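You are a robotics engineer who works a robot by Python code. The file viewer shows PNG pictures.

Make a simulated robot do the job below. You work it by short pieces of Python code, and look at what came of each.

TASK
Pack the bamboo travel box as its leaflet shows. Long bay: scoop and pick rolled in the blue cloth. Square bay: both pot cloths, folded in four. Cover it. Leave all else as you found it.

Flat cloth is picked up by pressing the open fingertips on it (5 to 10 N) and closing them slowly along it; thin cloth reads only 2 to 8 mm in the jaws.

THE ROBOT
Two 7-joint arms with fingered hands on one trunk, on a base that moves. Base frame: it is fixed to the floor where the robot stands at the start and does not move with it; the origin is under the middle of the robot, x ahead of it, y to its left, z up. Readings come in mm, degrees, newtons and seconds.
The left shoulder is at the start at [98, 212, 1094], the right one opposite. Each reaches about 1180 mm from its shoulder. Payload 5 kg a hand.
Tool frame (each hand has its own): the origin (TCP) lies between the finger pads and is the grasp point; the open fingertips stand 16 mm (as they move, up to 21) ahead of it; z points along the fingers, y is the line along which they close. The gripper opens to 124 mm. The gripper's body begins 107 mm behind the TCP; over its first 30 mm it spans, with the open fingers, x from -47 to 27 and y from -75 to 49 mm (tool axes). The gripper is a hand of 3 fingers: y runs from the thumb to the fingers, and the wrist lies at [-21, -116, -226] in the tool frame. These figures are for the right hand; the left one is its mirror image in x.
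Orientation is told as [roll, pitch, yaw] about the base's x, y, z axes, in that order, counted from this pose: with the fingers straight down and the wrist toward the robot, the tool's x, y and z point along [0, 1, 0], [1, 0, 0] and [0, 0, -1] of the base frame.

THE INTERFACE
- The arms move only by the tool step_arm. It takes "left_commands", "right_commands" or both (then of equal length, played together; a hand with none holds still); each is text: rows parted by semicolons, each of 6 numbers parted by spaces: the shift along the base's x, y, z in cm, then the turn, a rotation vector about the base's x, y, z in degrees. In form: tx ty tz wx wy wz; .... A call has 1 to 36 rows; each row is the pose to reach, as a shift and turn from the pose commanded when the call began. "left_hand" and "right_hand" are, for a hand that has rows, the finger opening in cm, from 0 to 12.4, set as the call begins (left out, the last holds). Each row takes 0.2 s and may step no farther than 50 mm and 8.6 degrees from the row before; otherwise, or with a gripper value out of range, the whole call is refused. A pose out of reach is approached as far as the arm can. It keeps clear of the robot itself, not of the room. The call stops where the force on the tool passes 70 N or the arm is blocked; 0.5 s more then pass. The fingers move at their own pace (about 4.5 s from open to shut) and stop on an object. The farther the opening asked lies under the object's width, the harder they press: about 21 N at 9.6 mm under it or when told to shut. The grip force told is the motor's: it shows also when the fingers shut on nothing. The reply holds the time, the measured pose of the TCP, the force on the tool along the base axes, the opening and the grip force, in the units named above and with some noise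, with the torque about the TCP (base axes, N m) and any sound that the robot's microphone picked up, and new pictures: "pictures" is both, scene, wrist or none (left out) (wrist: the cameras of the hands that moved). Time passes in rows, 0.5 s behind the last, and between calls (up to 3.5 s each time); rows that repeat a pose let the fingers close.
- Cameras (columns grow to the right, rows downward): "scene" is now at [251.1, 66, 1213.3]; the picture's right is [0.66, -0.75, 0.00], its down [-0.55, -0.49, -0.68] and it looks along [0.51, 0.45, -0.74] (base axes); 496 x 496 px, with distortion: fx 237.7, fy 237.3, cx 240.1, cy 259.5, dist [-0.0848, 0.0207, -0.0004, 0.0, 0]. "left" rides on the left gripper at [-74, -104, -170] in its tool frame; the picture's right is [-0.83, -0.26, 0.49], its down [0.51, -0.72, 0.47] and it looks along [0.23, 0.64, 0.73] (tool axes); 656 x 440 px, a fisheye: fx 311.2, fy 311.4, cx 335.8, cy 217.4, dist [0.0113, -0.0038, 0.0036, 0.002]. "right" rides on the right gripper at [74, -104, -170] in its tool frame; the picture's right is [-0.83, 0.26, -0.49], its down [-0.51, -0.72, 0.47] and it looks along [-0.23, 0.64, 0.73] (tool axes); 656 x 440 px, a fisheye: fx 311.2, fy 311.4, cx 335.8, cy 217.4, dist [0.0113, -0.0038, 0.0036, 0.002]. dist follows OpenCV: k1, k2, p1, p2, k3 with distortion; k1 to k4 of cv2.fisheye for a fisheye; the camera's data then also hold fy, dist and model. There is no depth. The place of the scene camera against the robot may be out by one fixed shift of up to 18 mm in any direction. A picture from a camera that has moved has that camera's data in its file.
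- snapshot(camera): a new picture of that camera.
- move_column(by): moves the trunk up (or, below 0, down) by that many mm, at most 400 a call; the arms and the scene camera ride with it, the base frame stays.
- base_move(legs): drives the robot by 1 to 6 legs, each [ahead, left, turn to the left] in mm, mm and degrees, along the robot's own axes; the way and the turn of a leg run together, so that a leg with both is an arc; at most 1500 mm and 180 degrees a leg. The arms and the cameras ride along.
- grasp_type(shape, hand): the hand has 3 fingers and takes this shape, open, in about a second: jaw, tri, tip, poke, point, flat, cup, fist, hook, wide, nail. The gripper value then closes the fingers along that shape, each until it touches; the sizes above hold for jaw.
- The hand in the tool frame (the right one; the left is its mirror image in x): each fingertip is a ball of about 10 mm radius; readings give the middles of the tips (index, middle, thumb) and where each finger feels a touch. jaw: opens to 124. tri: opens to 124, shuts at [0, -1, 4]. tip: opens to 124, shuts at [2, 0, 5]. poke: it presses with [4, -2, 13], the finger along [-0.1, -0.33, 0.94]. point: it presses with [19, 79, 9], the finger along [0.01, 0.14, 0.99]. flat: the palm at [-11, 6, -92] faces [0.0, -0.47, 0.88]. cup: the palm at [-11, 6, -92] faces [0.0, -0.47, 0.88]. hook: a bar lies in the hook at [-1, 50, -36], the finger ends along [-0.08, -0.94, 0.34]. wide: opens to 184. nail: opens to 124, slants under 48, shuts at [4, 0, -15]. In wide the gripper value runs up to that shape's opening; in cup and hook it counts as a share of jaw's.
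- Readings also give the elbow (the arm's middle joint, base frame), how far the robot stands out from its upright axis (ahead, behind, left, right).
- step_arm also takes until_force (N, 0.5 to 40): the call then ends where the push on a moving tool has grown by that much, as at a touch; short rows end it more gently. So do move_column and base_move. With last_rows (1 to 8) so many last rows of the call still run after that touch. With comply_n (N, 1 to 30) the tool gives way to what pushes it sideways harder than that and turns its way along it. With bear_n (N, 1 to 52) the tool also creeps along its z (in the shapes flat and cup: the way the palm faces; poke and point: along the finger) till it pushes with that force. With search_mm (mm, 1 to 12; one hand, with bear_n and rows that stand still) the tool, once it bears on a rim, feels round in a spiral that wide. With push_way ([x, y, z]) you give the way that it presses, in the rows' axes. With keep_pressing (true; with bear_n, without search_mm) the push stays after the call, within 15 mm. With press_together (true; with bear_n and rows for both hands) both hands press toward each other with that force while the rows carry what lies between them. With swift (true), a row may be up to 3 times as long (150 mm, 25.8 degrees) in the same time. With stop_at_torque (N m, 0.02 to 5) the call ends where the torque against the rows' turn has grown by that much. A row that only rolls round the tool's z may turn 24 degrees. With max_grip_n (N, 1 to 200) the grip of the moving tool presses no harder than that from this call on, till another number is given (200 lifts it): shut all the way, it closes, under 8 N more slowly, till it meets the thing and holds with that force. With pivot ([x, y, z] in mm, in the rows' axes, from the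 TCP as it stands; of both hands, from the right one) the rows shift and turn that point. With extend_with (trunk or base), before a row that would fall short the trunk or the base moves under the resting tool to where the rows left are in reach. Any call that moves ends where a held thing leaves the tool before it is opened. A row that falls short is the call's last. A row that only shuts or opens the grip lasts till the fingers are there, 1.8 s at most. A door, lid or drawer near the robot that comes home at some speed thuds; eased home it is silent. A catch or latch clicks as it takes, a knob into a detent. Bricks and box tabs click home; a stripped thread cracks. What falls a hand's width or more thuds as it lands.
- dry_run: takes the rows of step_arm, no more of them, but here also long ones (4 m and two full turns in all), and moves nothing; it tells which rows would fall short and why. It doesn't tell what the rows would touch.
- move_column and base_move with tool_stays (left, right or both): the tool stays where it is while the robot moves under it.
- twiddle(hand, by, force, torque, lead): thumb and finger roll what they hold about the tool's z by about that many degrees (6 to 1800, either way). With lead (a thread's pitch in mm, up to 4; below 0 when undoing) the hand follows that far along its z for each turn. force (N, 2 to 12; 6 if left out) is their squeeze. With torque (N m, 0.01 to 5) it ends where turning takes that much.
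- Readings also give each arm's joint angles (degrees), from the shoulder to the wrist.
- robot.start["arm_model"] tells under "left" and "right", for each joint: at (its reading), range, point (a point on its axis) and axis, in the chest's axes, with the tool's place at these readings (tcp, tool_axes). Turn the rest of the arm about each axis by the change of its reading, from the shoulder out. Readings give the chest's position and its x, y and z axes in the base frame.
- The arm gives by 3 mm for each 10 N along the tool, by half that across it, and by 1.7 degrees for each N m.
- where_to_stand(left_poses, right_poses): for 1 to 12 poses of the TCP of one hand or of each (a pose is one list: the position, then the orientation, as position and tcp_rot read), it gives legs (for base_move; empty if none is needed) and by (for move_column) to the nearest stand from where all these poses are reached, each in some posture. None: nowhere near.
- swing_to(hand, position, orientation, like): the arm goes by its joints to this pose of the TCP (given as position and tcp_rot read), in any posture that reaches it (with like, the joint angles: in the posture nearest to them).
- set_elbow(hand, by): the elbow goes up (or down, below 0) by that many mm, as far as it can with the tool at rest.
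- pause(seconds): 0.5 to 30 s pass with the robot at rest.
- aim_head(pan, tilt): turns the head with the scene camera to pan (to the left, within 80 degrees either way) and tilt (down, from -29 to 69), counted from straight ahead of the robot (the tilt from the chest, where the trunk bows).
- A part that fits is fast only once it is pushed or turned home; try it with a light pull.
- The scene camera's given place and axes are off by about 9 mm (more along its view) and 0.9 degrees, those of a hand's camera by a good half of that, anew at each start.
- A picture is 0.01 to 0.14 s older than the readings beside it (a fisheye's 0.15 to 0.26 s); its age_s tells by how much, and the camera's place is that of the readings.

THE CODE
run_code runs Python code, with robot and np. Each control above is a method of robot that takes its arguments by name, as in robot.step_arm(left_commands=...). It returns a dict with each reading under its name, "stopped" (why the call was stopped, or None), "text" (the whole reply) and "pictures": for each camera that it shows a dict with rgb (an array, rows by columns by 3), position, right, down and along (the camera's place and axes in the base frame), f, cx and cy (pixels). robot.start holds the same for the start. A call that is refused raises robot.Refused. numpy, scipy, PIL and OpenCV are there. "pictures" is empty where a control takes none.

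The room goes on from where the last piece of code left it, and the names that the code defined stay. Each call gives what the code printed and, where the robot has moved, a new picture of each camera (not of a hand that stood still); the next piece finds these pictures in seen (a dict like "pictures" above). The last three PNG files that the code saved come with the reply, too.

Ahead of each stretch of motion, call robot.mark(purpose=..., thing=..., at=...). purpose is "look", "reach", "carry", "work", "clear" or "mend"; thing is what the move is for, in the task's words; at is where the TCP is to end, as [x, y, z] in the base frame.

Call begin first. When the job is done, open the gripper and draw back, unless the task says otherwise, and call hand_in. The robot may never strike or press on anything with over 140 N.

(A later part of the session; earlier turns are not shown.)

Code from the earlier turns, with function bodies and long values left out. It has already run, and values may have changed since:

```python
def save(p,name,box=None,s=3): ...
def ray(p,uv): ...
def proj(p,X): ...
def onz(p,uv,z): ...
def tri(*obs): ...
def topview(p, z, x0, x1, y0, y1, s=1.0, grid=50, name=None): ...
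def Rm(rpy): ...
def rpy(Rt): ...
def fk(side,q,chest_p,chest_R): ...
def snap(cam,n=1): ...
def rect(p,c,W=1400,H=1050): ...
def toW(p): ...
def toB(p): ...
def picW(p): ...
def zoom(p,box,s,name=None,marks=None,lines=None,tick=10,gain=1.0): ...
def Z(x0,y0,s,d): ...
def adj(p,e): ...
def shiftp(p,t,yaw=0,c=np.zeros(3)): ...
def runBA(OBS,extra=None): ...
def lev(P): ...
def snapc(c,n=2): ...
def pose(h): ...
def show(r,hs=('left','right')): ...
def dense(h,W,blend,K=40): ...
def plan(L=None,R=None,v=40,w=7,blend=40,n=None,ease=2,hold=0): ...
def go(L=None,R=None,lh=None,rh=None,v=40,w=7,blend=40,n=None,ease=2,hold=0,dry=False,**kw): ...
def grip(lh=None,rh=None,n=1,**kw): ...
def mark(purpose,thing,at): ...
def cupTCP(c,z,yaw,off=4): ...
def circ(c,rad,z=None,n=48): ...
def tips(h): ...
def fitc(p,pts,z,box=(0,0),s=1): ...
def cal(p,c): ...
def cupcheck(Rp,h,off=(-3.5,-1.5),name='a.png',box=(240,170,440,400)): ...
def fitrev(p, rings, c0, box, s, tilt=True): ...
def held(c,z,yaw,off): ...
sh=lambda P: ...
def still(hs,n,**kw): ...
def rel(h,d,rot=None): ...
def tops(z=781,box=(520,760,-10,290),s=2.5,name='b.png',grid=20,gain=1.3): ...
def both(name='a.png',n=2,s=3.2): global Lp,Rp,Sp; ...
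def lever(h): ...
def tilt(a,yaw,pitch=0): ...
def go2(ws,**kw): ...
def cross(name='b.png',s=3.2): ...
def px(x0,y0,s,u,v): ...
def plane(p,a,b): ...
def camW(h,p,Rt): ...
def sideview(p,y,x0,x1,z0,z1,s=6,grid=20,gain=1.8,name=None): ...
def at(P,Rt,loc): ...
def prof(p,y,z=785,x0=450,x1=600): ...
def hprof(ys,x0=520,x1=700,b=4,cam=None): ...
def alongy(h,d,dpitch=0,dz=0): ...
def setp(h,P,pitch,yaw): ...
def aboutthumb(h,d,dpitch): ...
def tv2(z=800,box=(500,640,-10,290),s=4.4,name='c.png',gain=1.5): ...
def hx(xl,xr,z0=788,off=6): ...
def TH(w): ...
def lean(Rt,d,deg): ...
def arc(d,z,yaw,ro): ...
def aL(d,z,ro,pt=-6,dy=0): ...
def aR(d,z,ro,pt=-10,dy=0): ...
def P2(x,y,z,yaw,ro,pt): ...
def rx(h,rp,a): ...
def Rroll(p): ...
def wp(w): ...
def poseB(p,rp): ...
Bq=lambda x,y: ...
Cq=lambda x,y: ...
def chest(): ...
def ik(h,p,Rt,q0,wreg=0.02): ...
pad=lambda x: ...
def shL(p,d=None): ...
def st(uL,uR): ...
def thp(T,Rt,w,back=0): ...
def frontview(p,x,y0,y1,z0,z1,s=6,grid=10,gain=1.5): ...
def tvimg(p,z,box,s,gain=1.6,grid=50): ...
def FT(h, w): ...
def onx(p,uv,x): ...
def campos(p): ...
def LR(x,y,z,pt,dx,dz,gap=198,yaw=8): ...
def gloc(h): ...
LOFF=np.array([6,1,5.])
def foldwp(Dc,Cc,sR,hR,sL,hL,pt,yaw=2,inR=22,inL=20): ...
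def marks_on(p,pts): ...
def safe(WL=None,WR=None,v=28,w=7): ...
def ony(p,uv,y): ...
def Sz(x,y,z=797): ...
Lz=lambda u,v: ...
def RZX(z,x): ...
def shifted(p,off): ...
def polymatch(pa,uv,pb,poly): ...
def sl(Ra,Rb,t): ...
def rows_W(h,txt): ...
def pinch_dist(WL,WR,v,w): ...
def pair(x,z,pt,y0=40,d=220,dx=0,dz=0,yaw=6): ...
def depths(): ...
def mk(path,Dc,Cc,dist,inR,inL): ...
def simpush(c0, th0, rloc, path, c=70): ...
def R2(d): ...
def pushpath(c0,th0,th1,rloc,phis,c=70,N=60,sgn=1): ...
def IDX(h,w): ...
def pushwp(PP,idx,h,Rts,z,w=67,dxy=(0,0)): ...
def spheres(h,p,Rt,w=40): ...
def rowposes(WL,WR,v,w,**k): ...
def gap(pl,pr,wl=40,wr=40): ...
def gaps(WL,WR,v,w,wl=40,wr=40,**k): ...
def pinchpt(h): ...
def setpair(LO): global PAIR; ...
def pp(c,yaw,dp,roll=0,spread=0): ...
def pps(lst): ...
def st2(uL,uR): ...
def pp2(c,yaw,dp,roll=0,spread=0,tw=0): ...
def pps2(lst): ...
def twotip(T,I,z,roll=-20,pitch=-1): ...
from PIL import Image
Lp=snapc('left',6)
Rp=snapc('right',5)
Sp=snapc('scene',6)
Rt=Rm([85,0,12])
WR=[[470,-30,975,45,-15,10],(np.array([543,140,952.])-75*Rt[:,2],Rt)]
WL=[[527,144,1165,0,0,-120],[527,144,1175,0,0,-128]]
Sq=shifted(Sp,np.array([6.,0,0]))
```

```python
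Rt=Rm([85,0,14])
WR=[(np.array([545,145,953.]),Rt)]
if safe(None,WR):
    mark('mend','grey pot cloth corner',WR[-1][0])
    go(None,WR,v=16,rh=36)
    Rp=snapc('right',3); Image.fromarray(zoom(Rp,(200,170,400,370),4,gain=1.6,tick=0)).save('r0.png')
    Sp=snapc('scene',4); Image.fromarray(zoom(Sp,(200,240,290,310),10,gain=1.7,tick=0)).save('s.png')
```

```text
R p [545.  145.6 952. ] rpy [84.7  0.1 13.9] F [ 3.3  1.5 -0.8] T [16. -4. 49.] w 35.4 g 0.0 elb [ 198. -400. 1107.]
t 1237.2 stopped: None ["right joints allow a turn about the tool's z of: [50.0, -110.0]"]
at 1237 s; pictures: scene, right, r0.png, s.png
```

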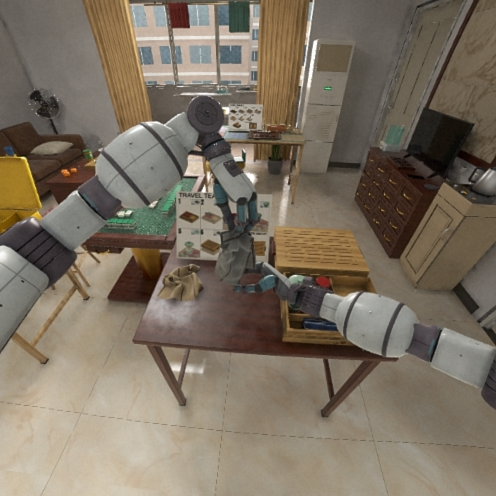

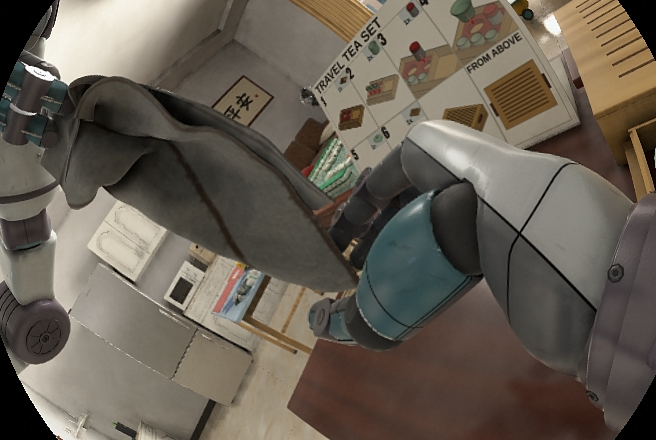

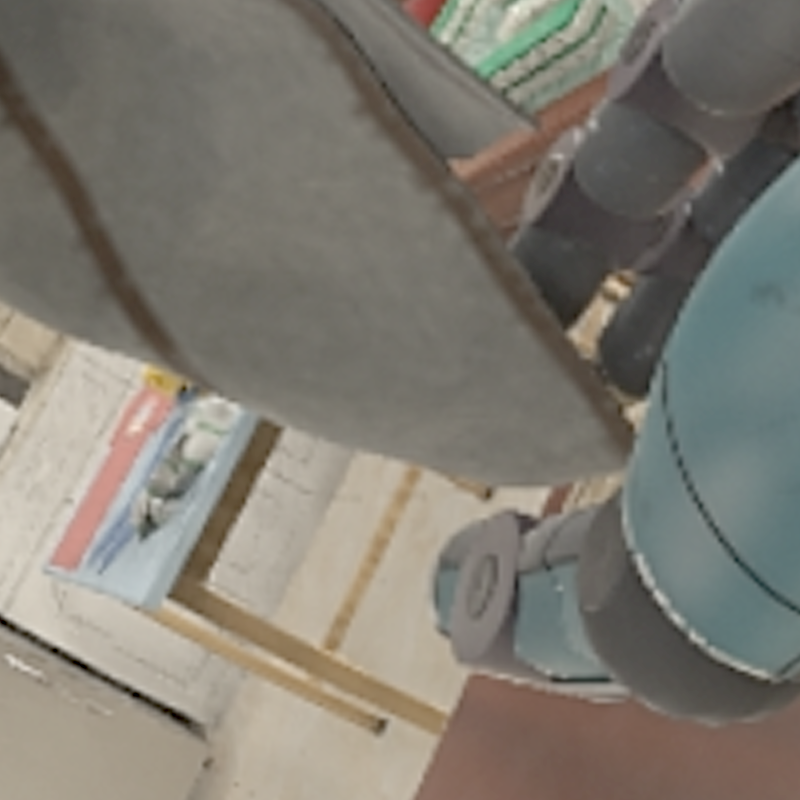

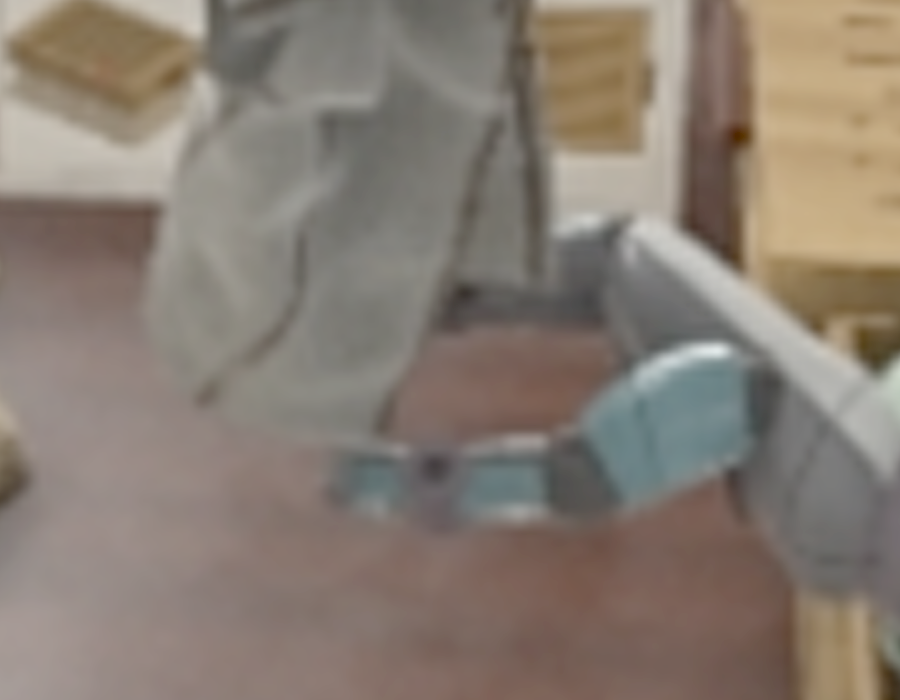

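```python
grip(rh=0,n=1,max_grip_n=16)
Rp=snapc('right',3); Image.fromarray(zoom(Rp,(200,170,400,370),4,gain=1.6,tick=0)).save('r0.png')
```

```text
R p [545.2 145.2 952.3] rpy [84.7  0.  13.9] F [ 3.2  1.7 -1. ] T [19. -6. 46.] w 0.0 g 16.1 elb [ 198. -400. 1108.]
t 1239.2 stopped: None ["right joints allow a turn about the tool's z of: [50.0, -110.0]"]
at 1240 s; pictures: scene, right, r0.png
```

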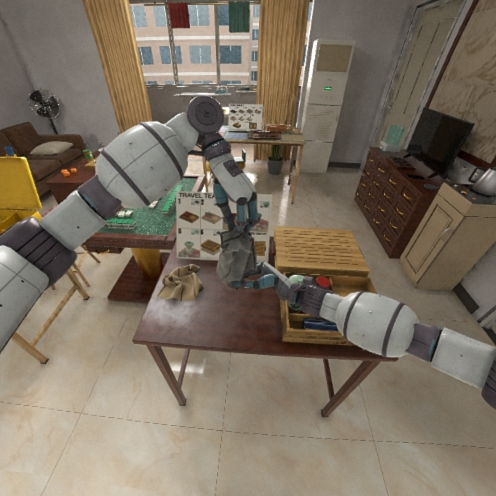

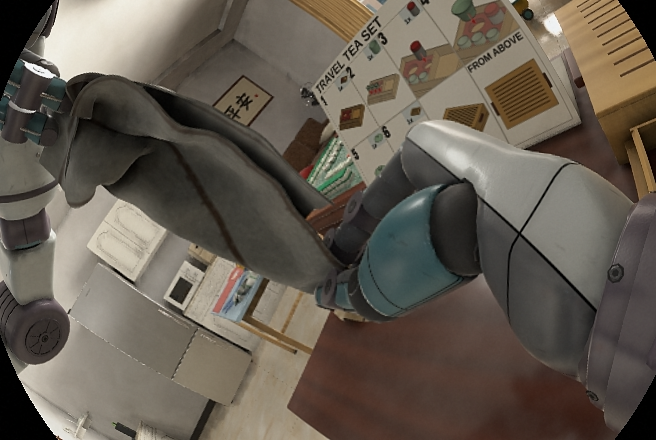

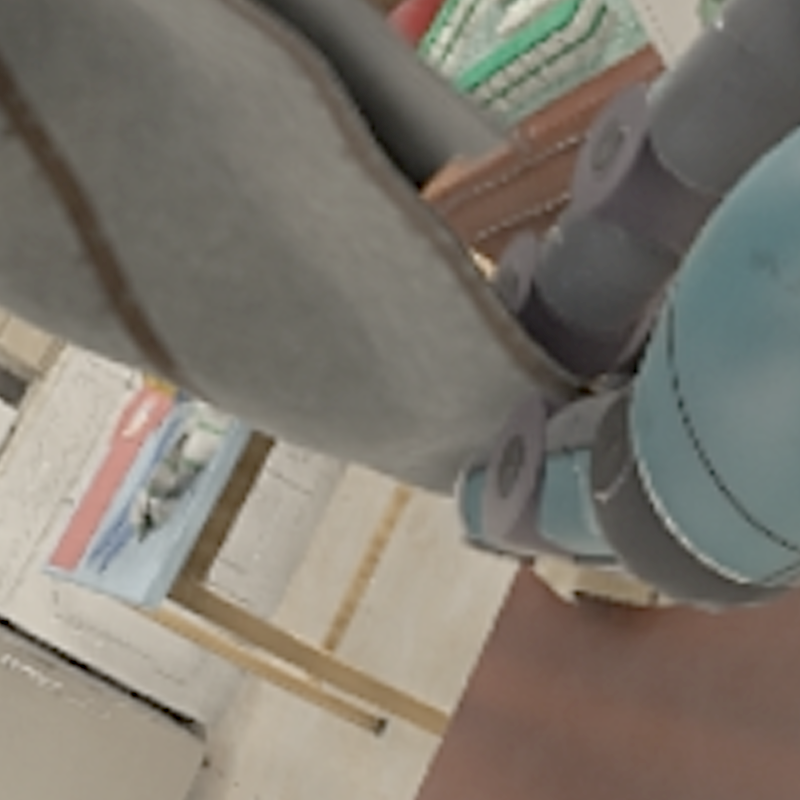

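```python
WL=[[527,215,1150,0,0,-105],[520,262,1130,0,-10,-75]]
WR=[[535,110,1020,55,-10,10],[510,90,1140,12,-22,5]]
print(gaps(WL,WR,26,7,10,2))
res=rowposes(WL,WR,26,7)
print([round(np.linalg.norm(a[0]-LOFF-b[0])) for a,b in zip(res['left'],res['right'])])
print(safe(WL,WR,26,7))
```

```text
[(169, 10, 0), (159, 10, 7), (141, 10, 7), (127, 10, 8), (116, 10, 8), (109, 10, 8), (104, 10, 8), (101, 10, 9), (100, 10, 9), (103, 10, 9), (107, 8, 9), (110, 8, 9), (114, 8, 9), (116, 8, 9)]
[215, 201, 186, 174, 165, 159, 153, 149, 148, 149, 154, 162, 169, 172]
True
at 1240 s; pictures: scene
```

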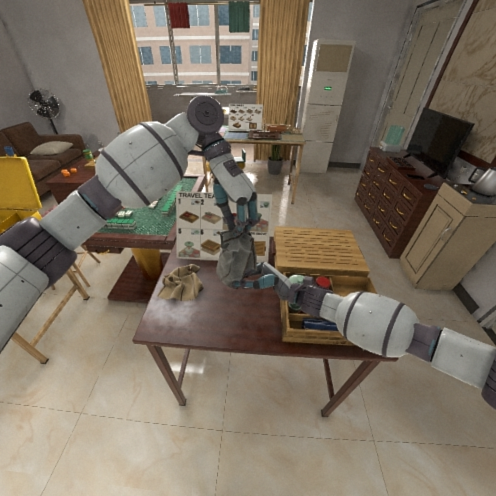

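```python
mark('mend','grey pot cloth',(510,90,1140))
go(WL,WR,v=26)
both('a.png',4)
Image.fromarray(zoom(Sp,(170,200,300,330),7,gain=1.7,tick=10)).save('s.png')
```

```text
L p [ 519.6  262.4 1129.8] rpy [  0.   -9.9 -75.3] F [ 0.9  0.4 -0.1] T [ -9.  13. -10.] w 9.4 g 16.1 elb [ 156.  658. 1200.]
R p [ 509.4   90.8 1139.9] rpy [ 12.2 -21.8   5.1] F [ 1.4  0.1 -0.9] T [ 3.  6. 10.] w 0.0 g 16.5 elb [ 285. -405. 1459.]
t 1244.0 stopped: None ["left joints allow a turn about the tool's z of: [150.0, -180.0]", "right joints allow a turn about the tool's z of: [90.0, -360.0]"]
at 1244 s; pictures: scene, right, left, a.png, s.png
```

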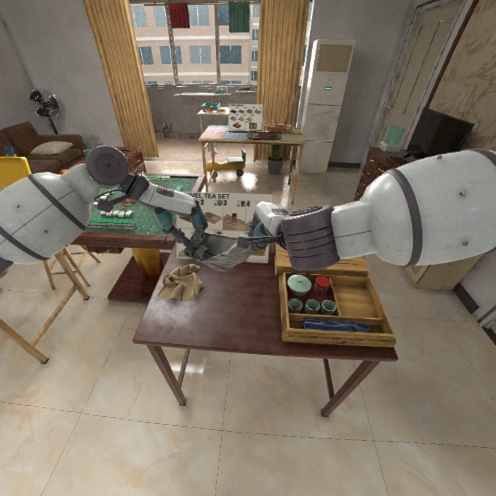

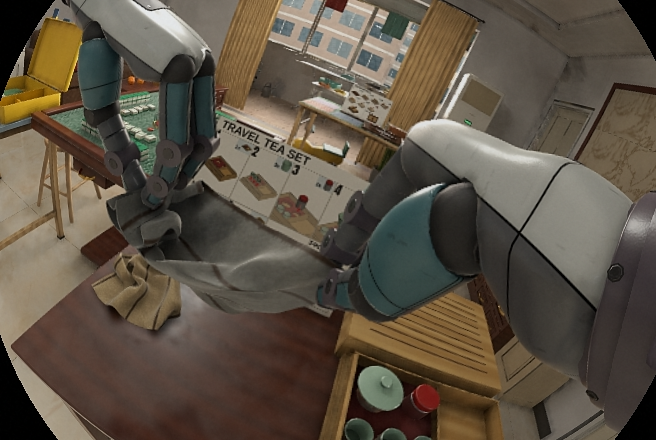

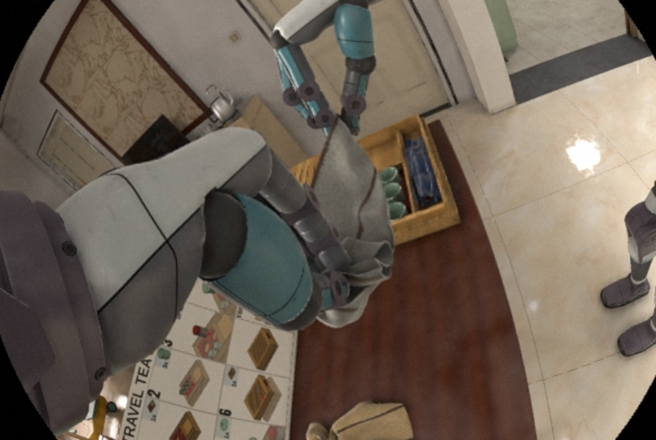

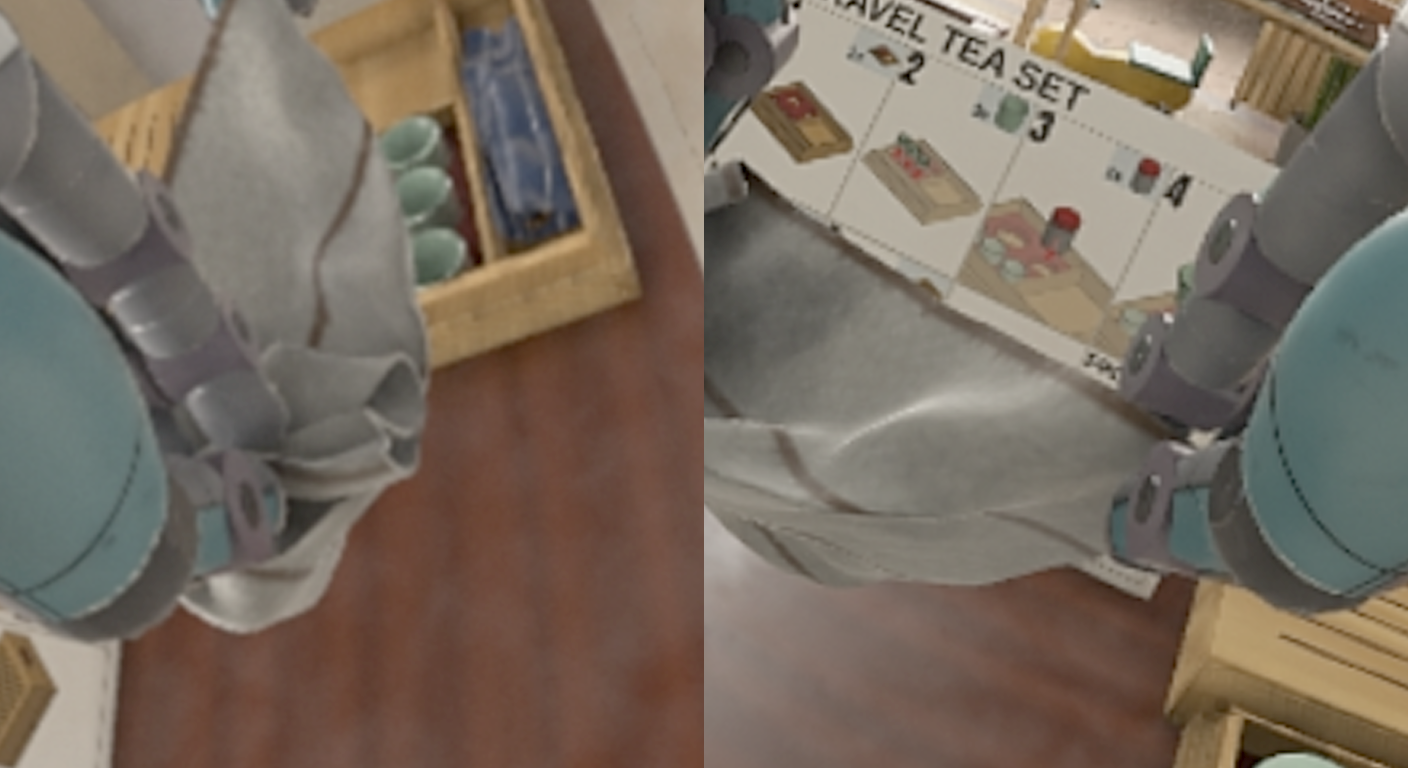

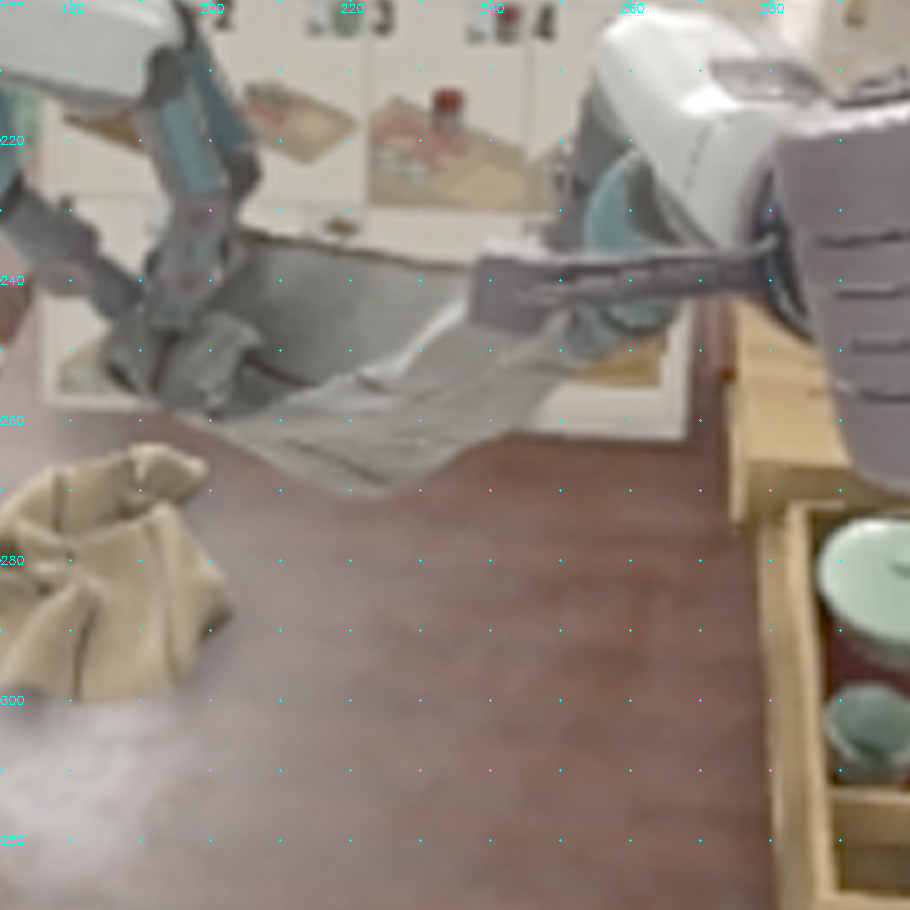

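```python
mark('mend','grey pot cloth corner',(490,290,990))
WL=[[520,268,1150,0,-10,-72],[505,330,1110,-20,-10,-45],[490,300,990,-60,0,-10]]
if safe(WL,None):
    grip(lh=46,n=1)
    go(WL,None,v=28)
    r=robot.pause(seconds=1.0); show(r)
both('a.png',4)
Image.fromarray(zoom(Sp,(190,200,320,340),7,gain=1.7,tick=10)).save('s.png')
Image.fromarray(np.hstack([zoom(Lp,(200,20,600,420),2.2,gain=1.6,tick=20),zoom(Rp,(150,140,450,440),2.2*4/3,gain=1.6,tick=20)[:880,:880]])).save('b.png')
```

```text
L p [ 519.5  262.4 1129.9] rpy [  0.   -9.9 -75.3] F [0.7 0.5 0. ] T [-7. 11. -9.] w 45.8 g 0.3 elb [ 156.  658. 1200.]
t 1245.3 stopped: None ["left joints allow a turn about the tool's z of: [150.0, -180.0]"]
L p [490.2 300.1 990.1] rpy [-60.1   0.1 -10.1] F [2.1 0.6 0.5] T [ -4.  14. -37.] w 45.8 g 0.1 elb [  12.  701. 1149.]
t 1248.9 stopped: None ["left joints allow a turn about the tool's z of: [170.0, -170.0]"]
L p [490.2 300.1 989.9] rpy [-60.1   0.1  -9.6] F [1.8 0.6 0.6] T [ -2.  13. -32.] w 45.8 g 0.0 elb [  12.  702. 1150.]
R p [ 509.4   90.7 1139.8] rpy [ 12.2 -21.8   5.1] F [ 1.1  0.2 -0.8] T [0. 5. 8.] w 0.0 g 16.2 elb [ 285. -405. 1458.]
t 1250.0 stopped: None []
at 1253 s; pictures: scene, left, a.png, s.png, b.png
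```

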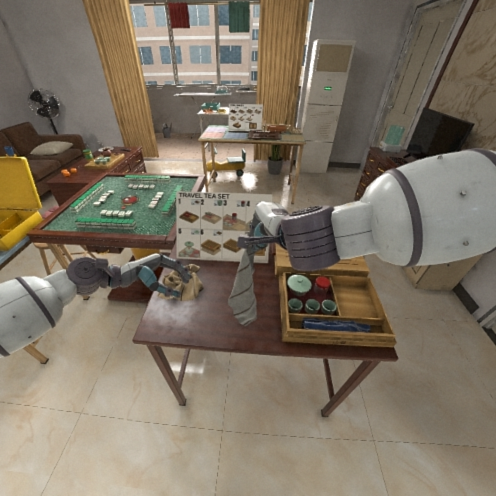

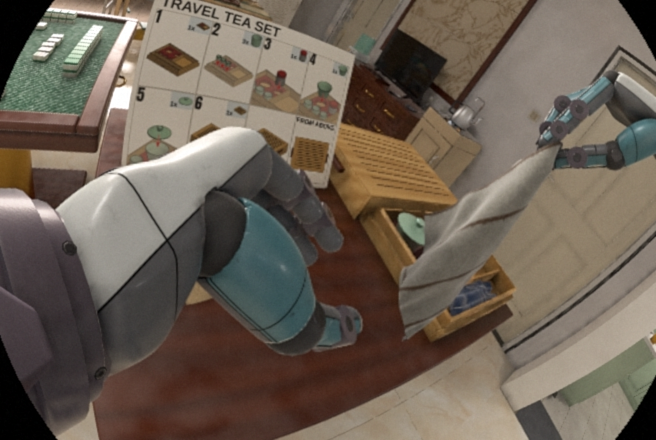

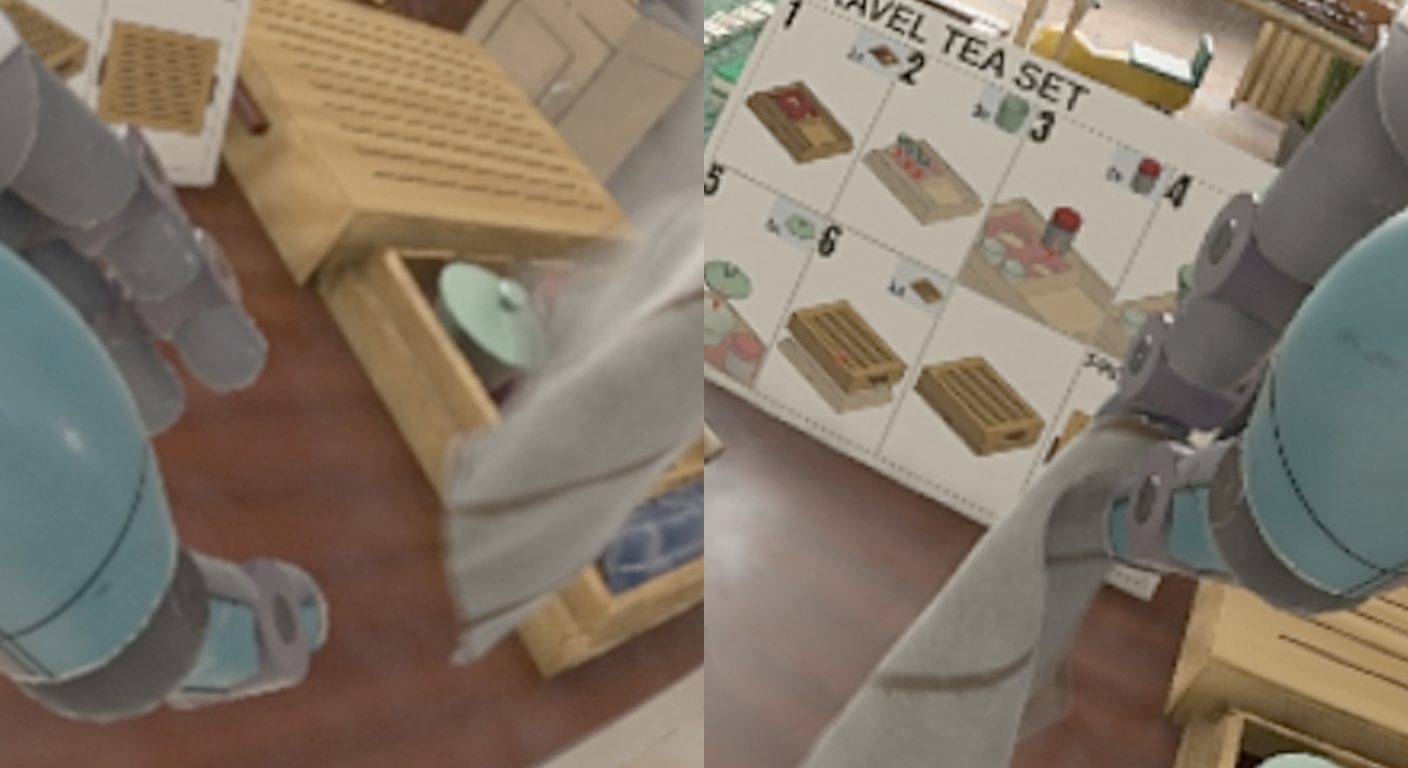

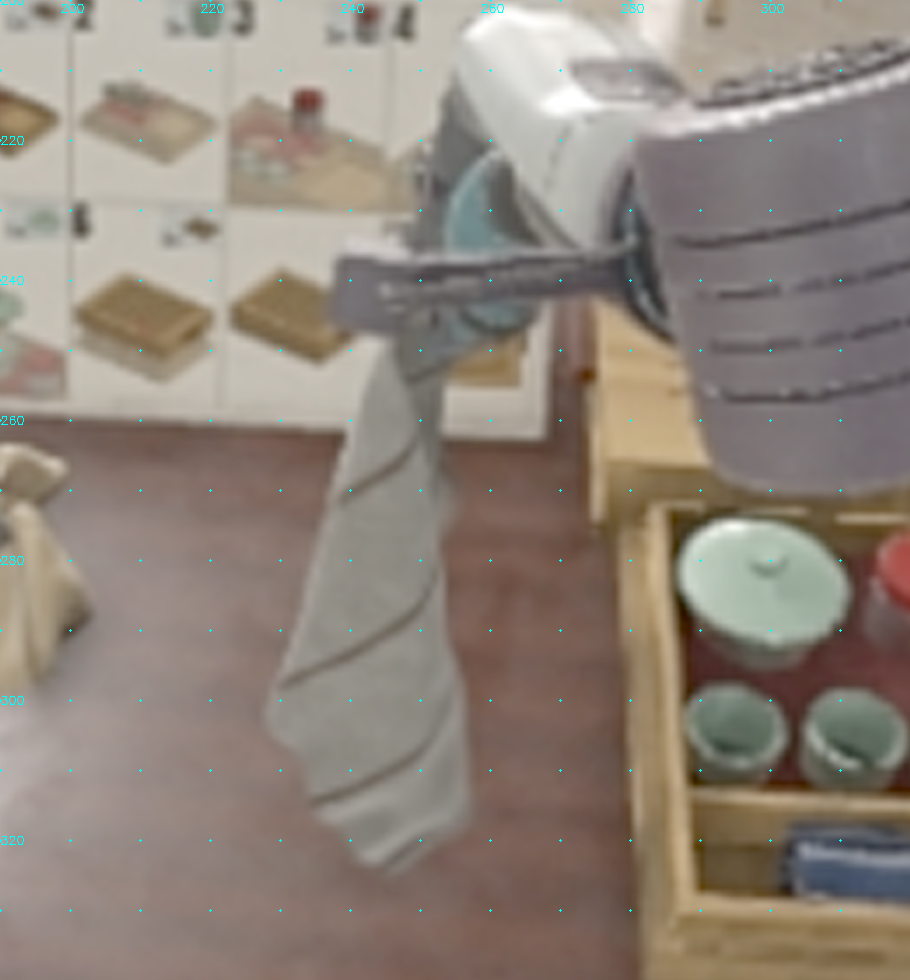

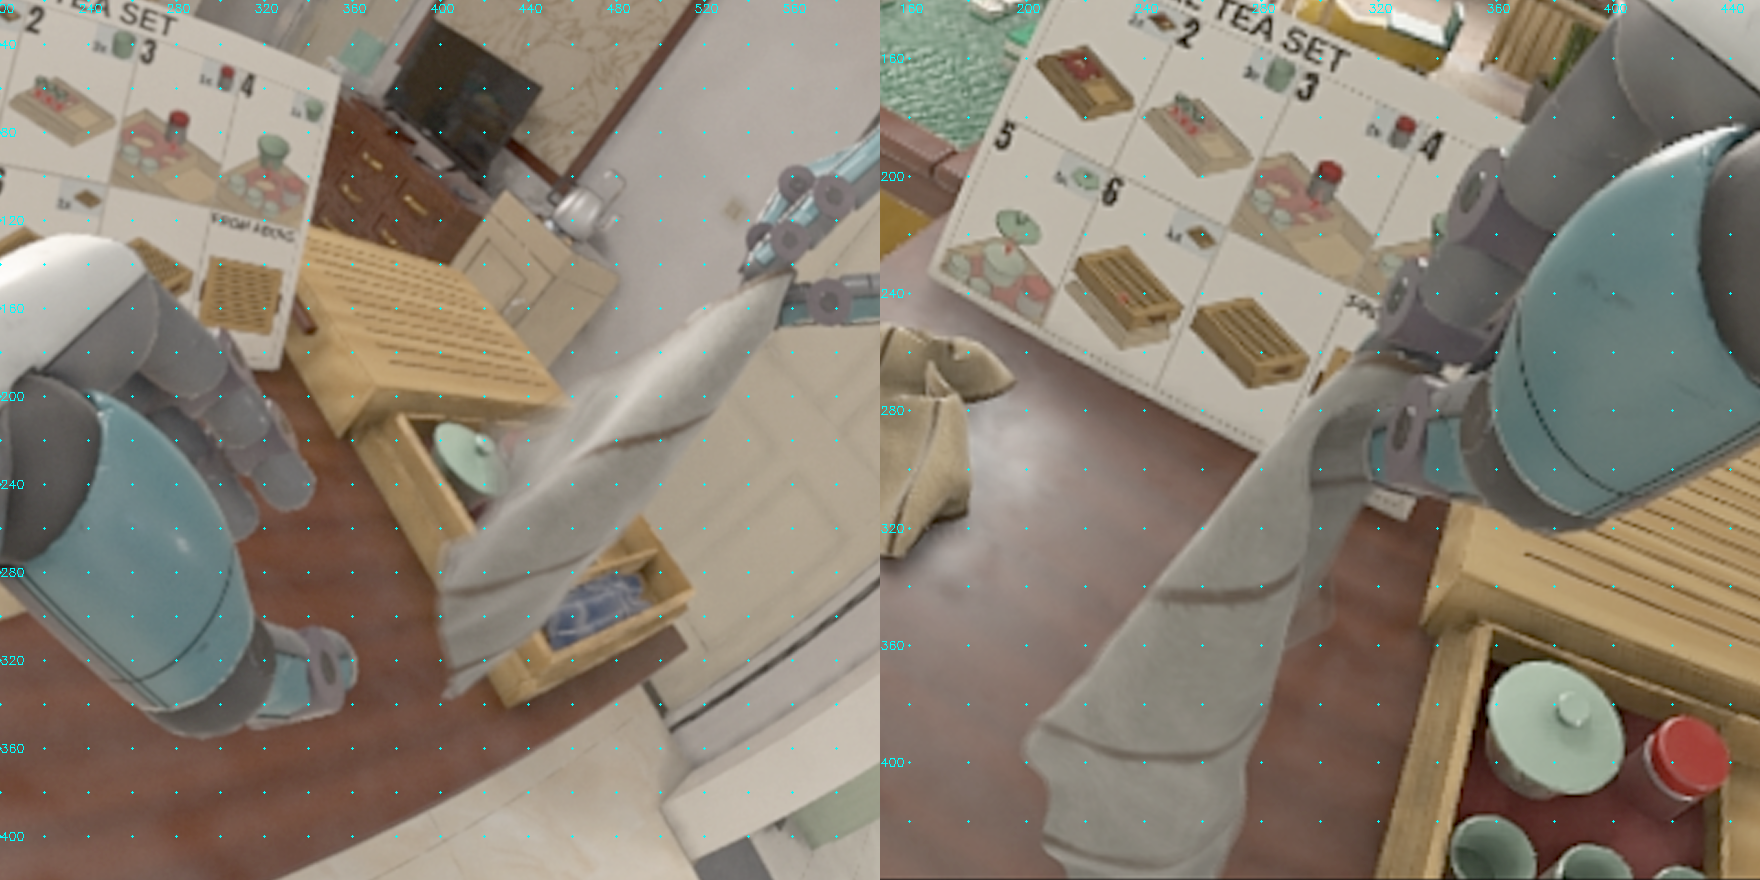

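```python
ims=[];LL=[]
for i in range(4):
    p=snapc('left',1); LL.append(p); ims.append(zoom(p,(380,130,580,350),4,gain=1.6,tick=20))
Image.fromarray(np.vstack([np.hstack(ims[:2]),np.hstack(ims[2:])])).save('b.png')
Lp=LL[-1]
```

```text
at 1253 s; pictures: b.png
```

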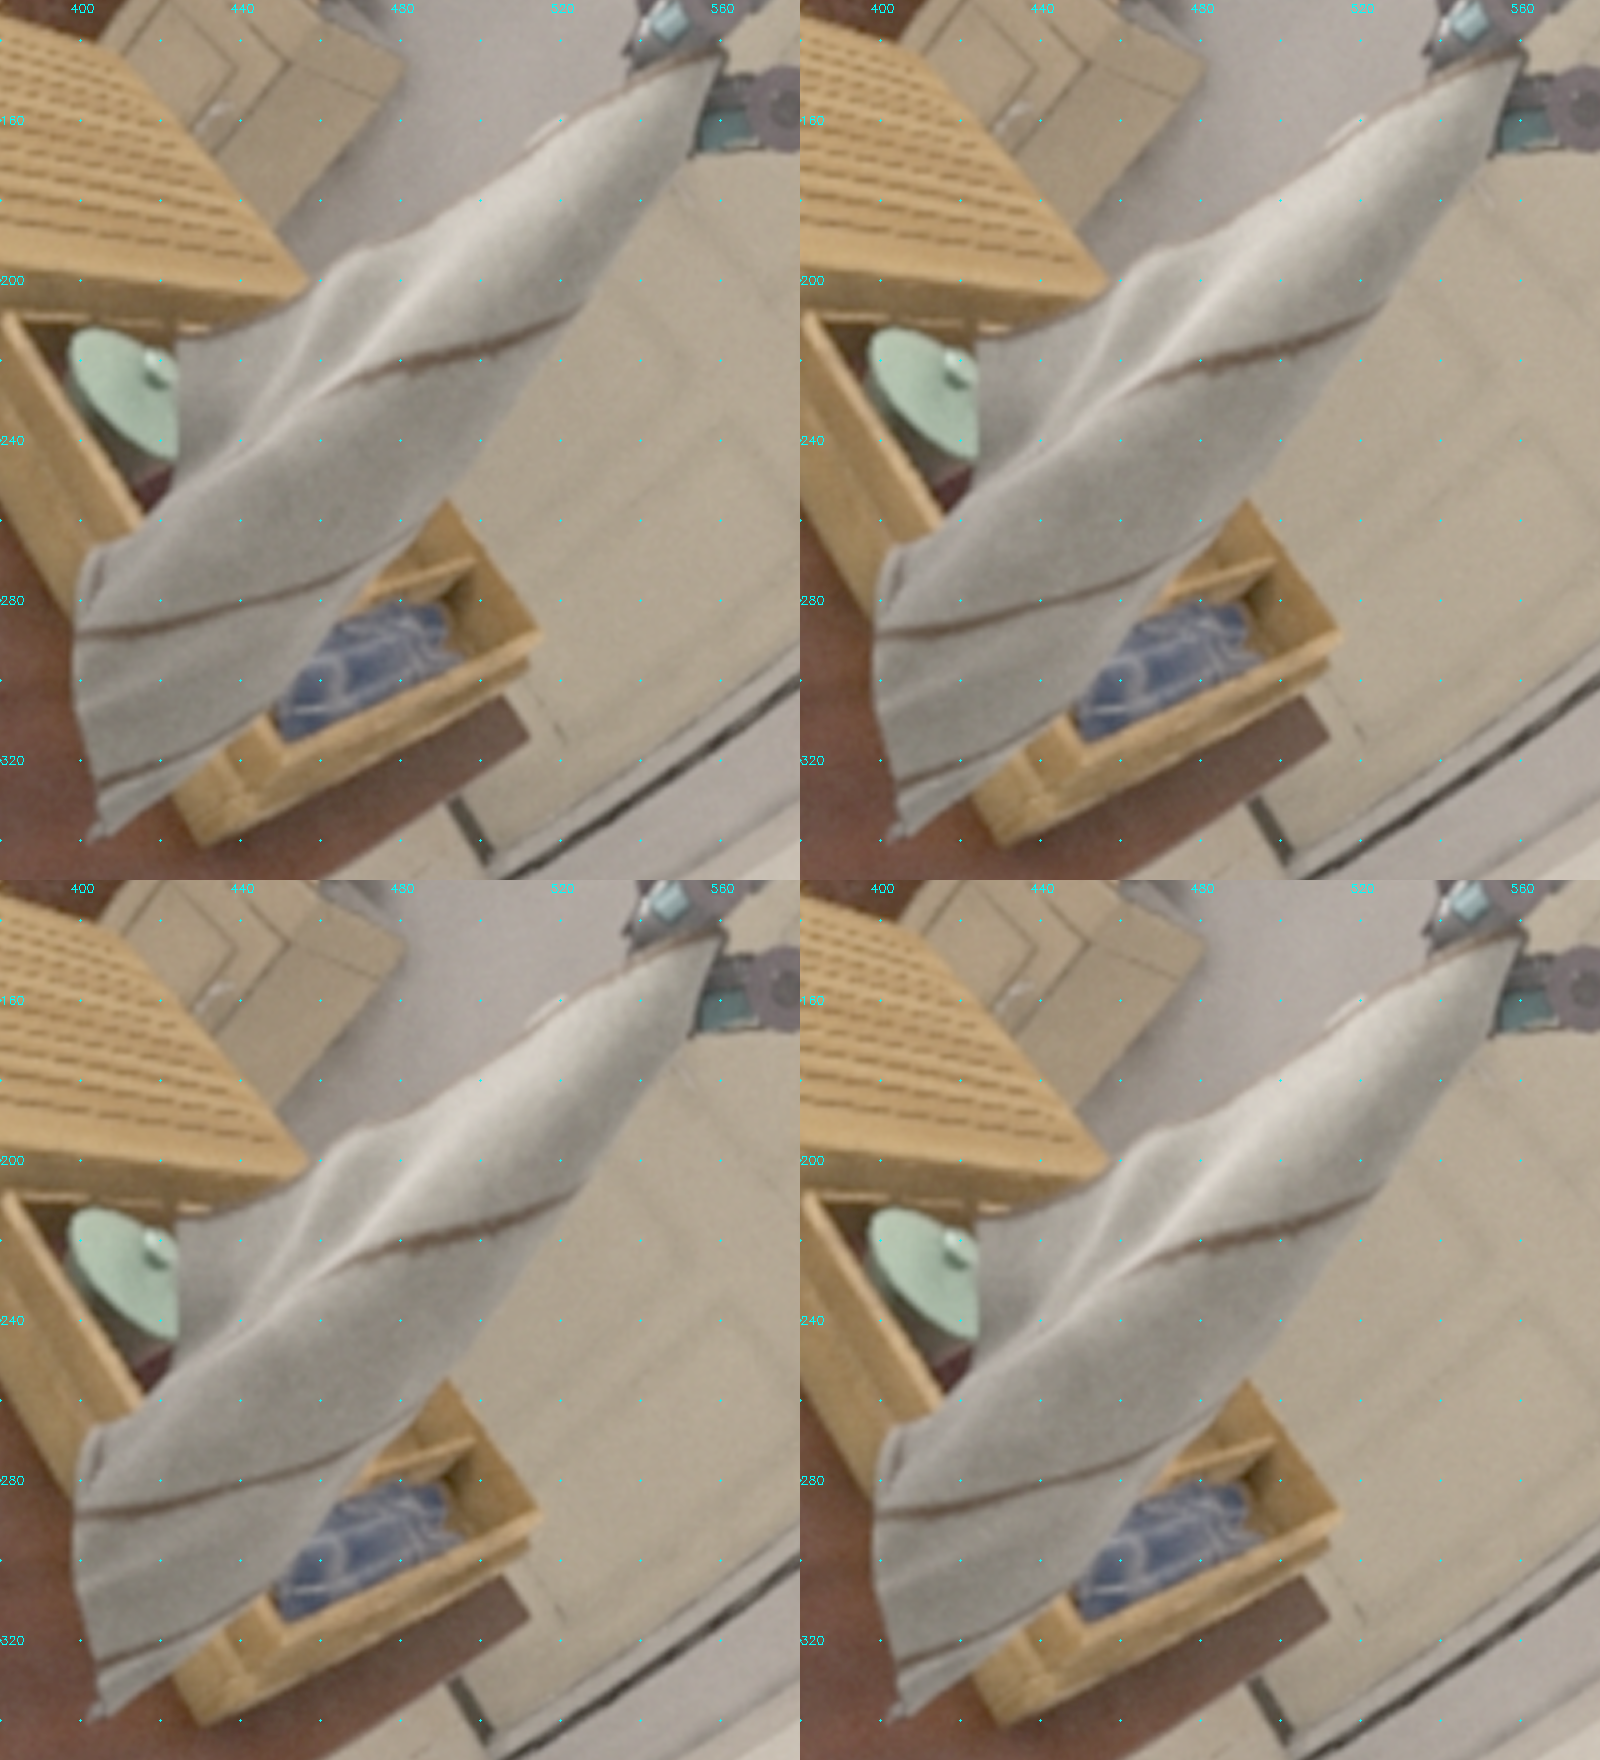

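```python
Rp=snapc('right',4); Sp=snapc('scene',4)
Sq=shifted(Sp,np.array([6.,0,0]))
d=ray(shL(Lp),(424,214)); c=shL(Lp)['position']
pts=[c+d*t for t in range(300,520,20)]
print(np.round(pts)); print([round(np.linalg.norm(p-pose('right')[0])) for p in pts])
Image.fromarray(np.hstack([zoom(Rp,(180,240,380,440),4.5,gain=1.6,tick=20,marks=pts),zoom(Sq,(200,230,300,330),9,gain=1.7,tick=10,marks=pts)])).save('b.png')
```

```text
[[ 521.  182. 1014.]
 [ 529.  165. 1006.]
 [ 538.  149.  998.]
 [ 546.  133.  990.]
 [ 554.  116.  982.]
 [ 563.  100.  974.]
 [ 571.   84.  966.]
 [ 579.   68.  958.]
 [ 587.   51.  950.]
 [ 596.   35.  942.]
 [ 604.   19.  934.]]
[155, 154, 156, 160, 166, 174, 185, 196, 209, 223, 238]
at 1253 s; pictures: b.png
```

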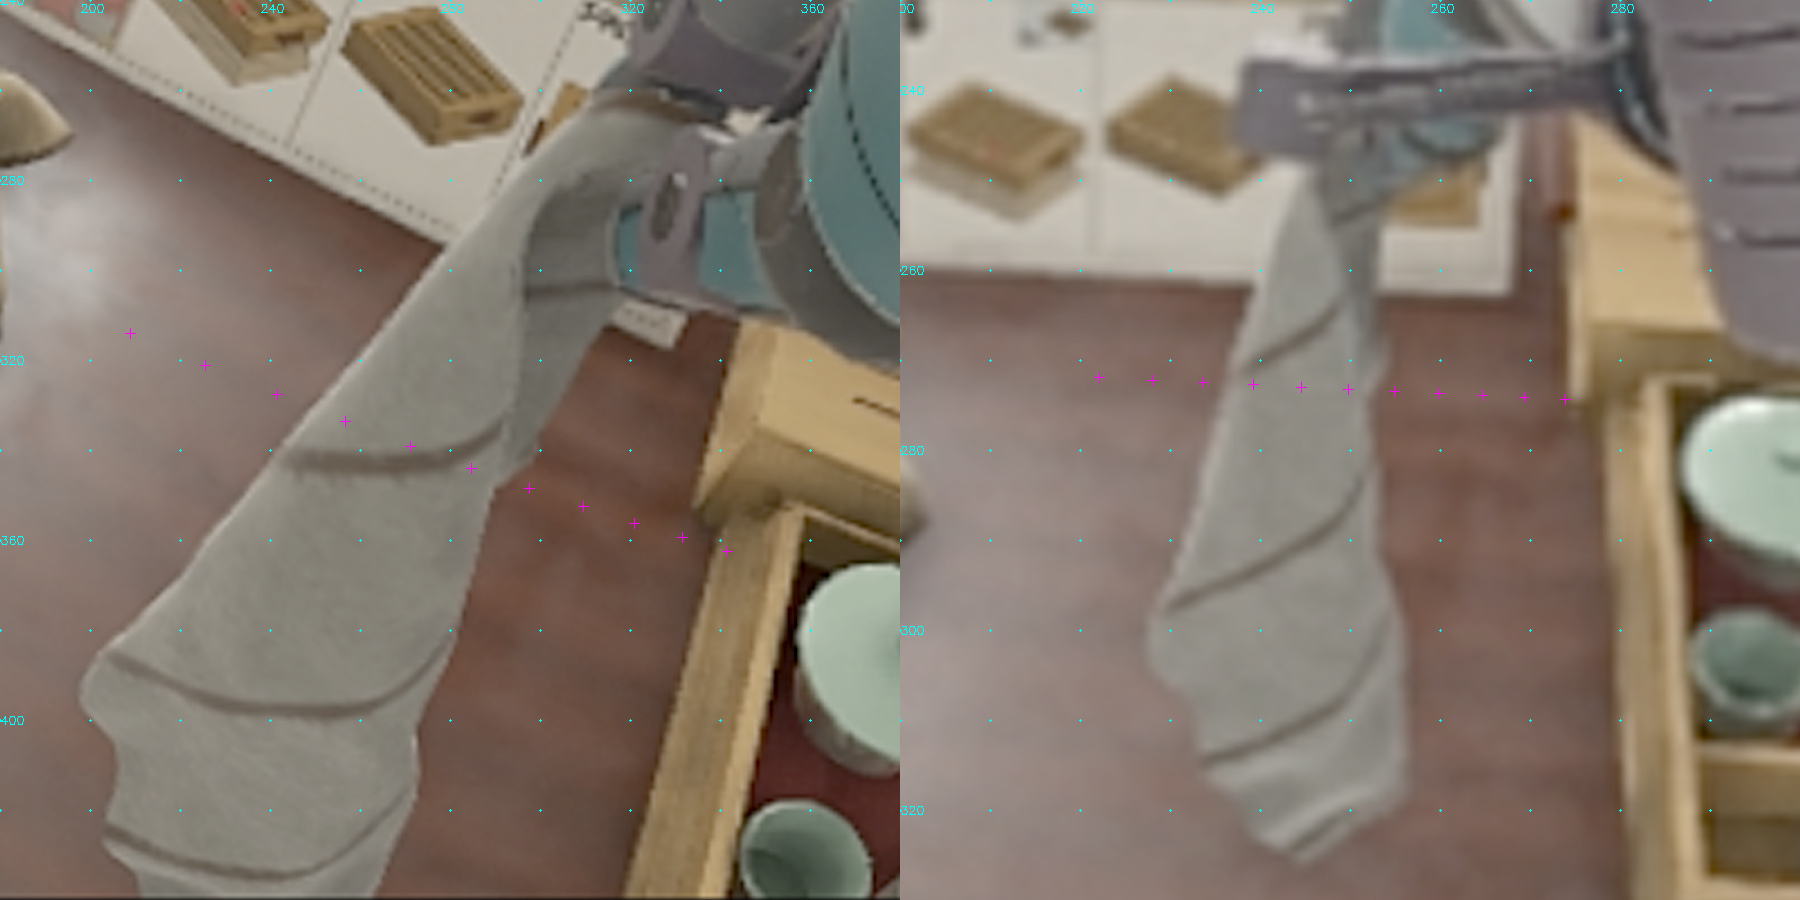

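```python
WR=[[505,90,1150,12,-22,85]]
WL=[[492,268,985,-75,0,-10]]
print(gaps(WL,WR,26,5,46,2)[-1])
if safe(WL,WR,26,5):
    mark('mend','grey pot cloth corner',(492,268,985))
    go(WL,WR,v=26,w=5,ease=4)
    r=robot.pause(seconds=2.0)
both('a.png',1)
Lp=snapc('left',4); Rp=snapc('right',4); Sp=snapc('scene',4)
Image.fromarray(zoom(Sp,(190,220,300,340),8,gain=1.7,tick=10)).save('s.png')
Image.fromarray(np.hstack([zoom(Lp,(280,80,600,400),2.75,gain=1.6,tick=20),zoom(Rp,(180,220,400,440),4,gain=1.6,tick=20)])).save('b.png')
```

```text
(201, 9, 10)
L p [492.2 267.7 985.1] rpy [-74.8  -0.4 -10.3] F [2.  0.9 0.6] T [ -3.   5. -41.] w 45.8 g 0.1 elb [   5.  659. 1083.]
R p [ 505.1   90.2 1150.6] rpy [ 12.  -22.3  84.9] F [ 1.1  1.2 -0.2] T [-12.  13.  20.] w 0.0 g 15.5 elb [ 282. -390. 1505.]
t 1257.0 stopped: None ["left joints allow a turn about the tool's z of: [150.0, -190.0]", "right joints allow a turn about the tool's z of: [50.0, -320.0]"]
at 1259 s; pictures: scene, right, left, a.png, s.png, b.png
```

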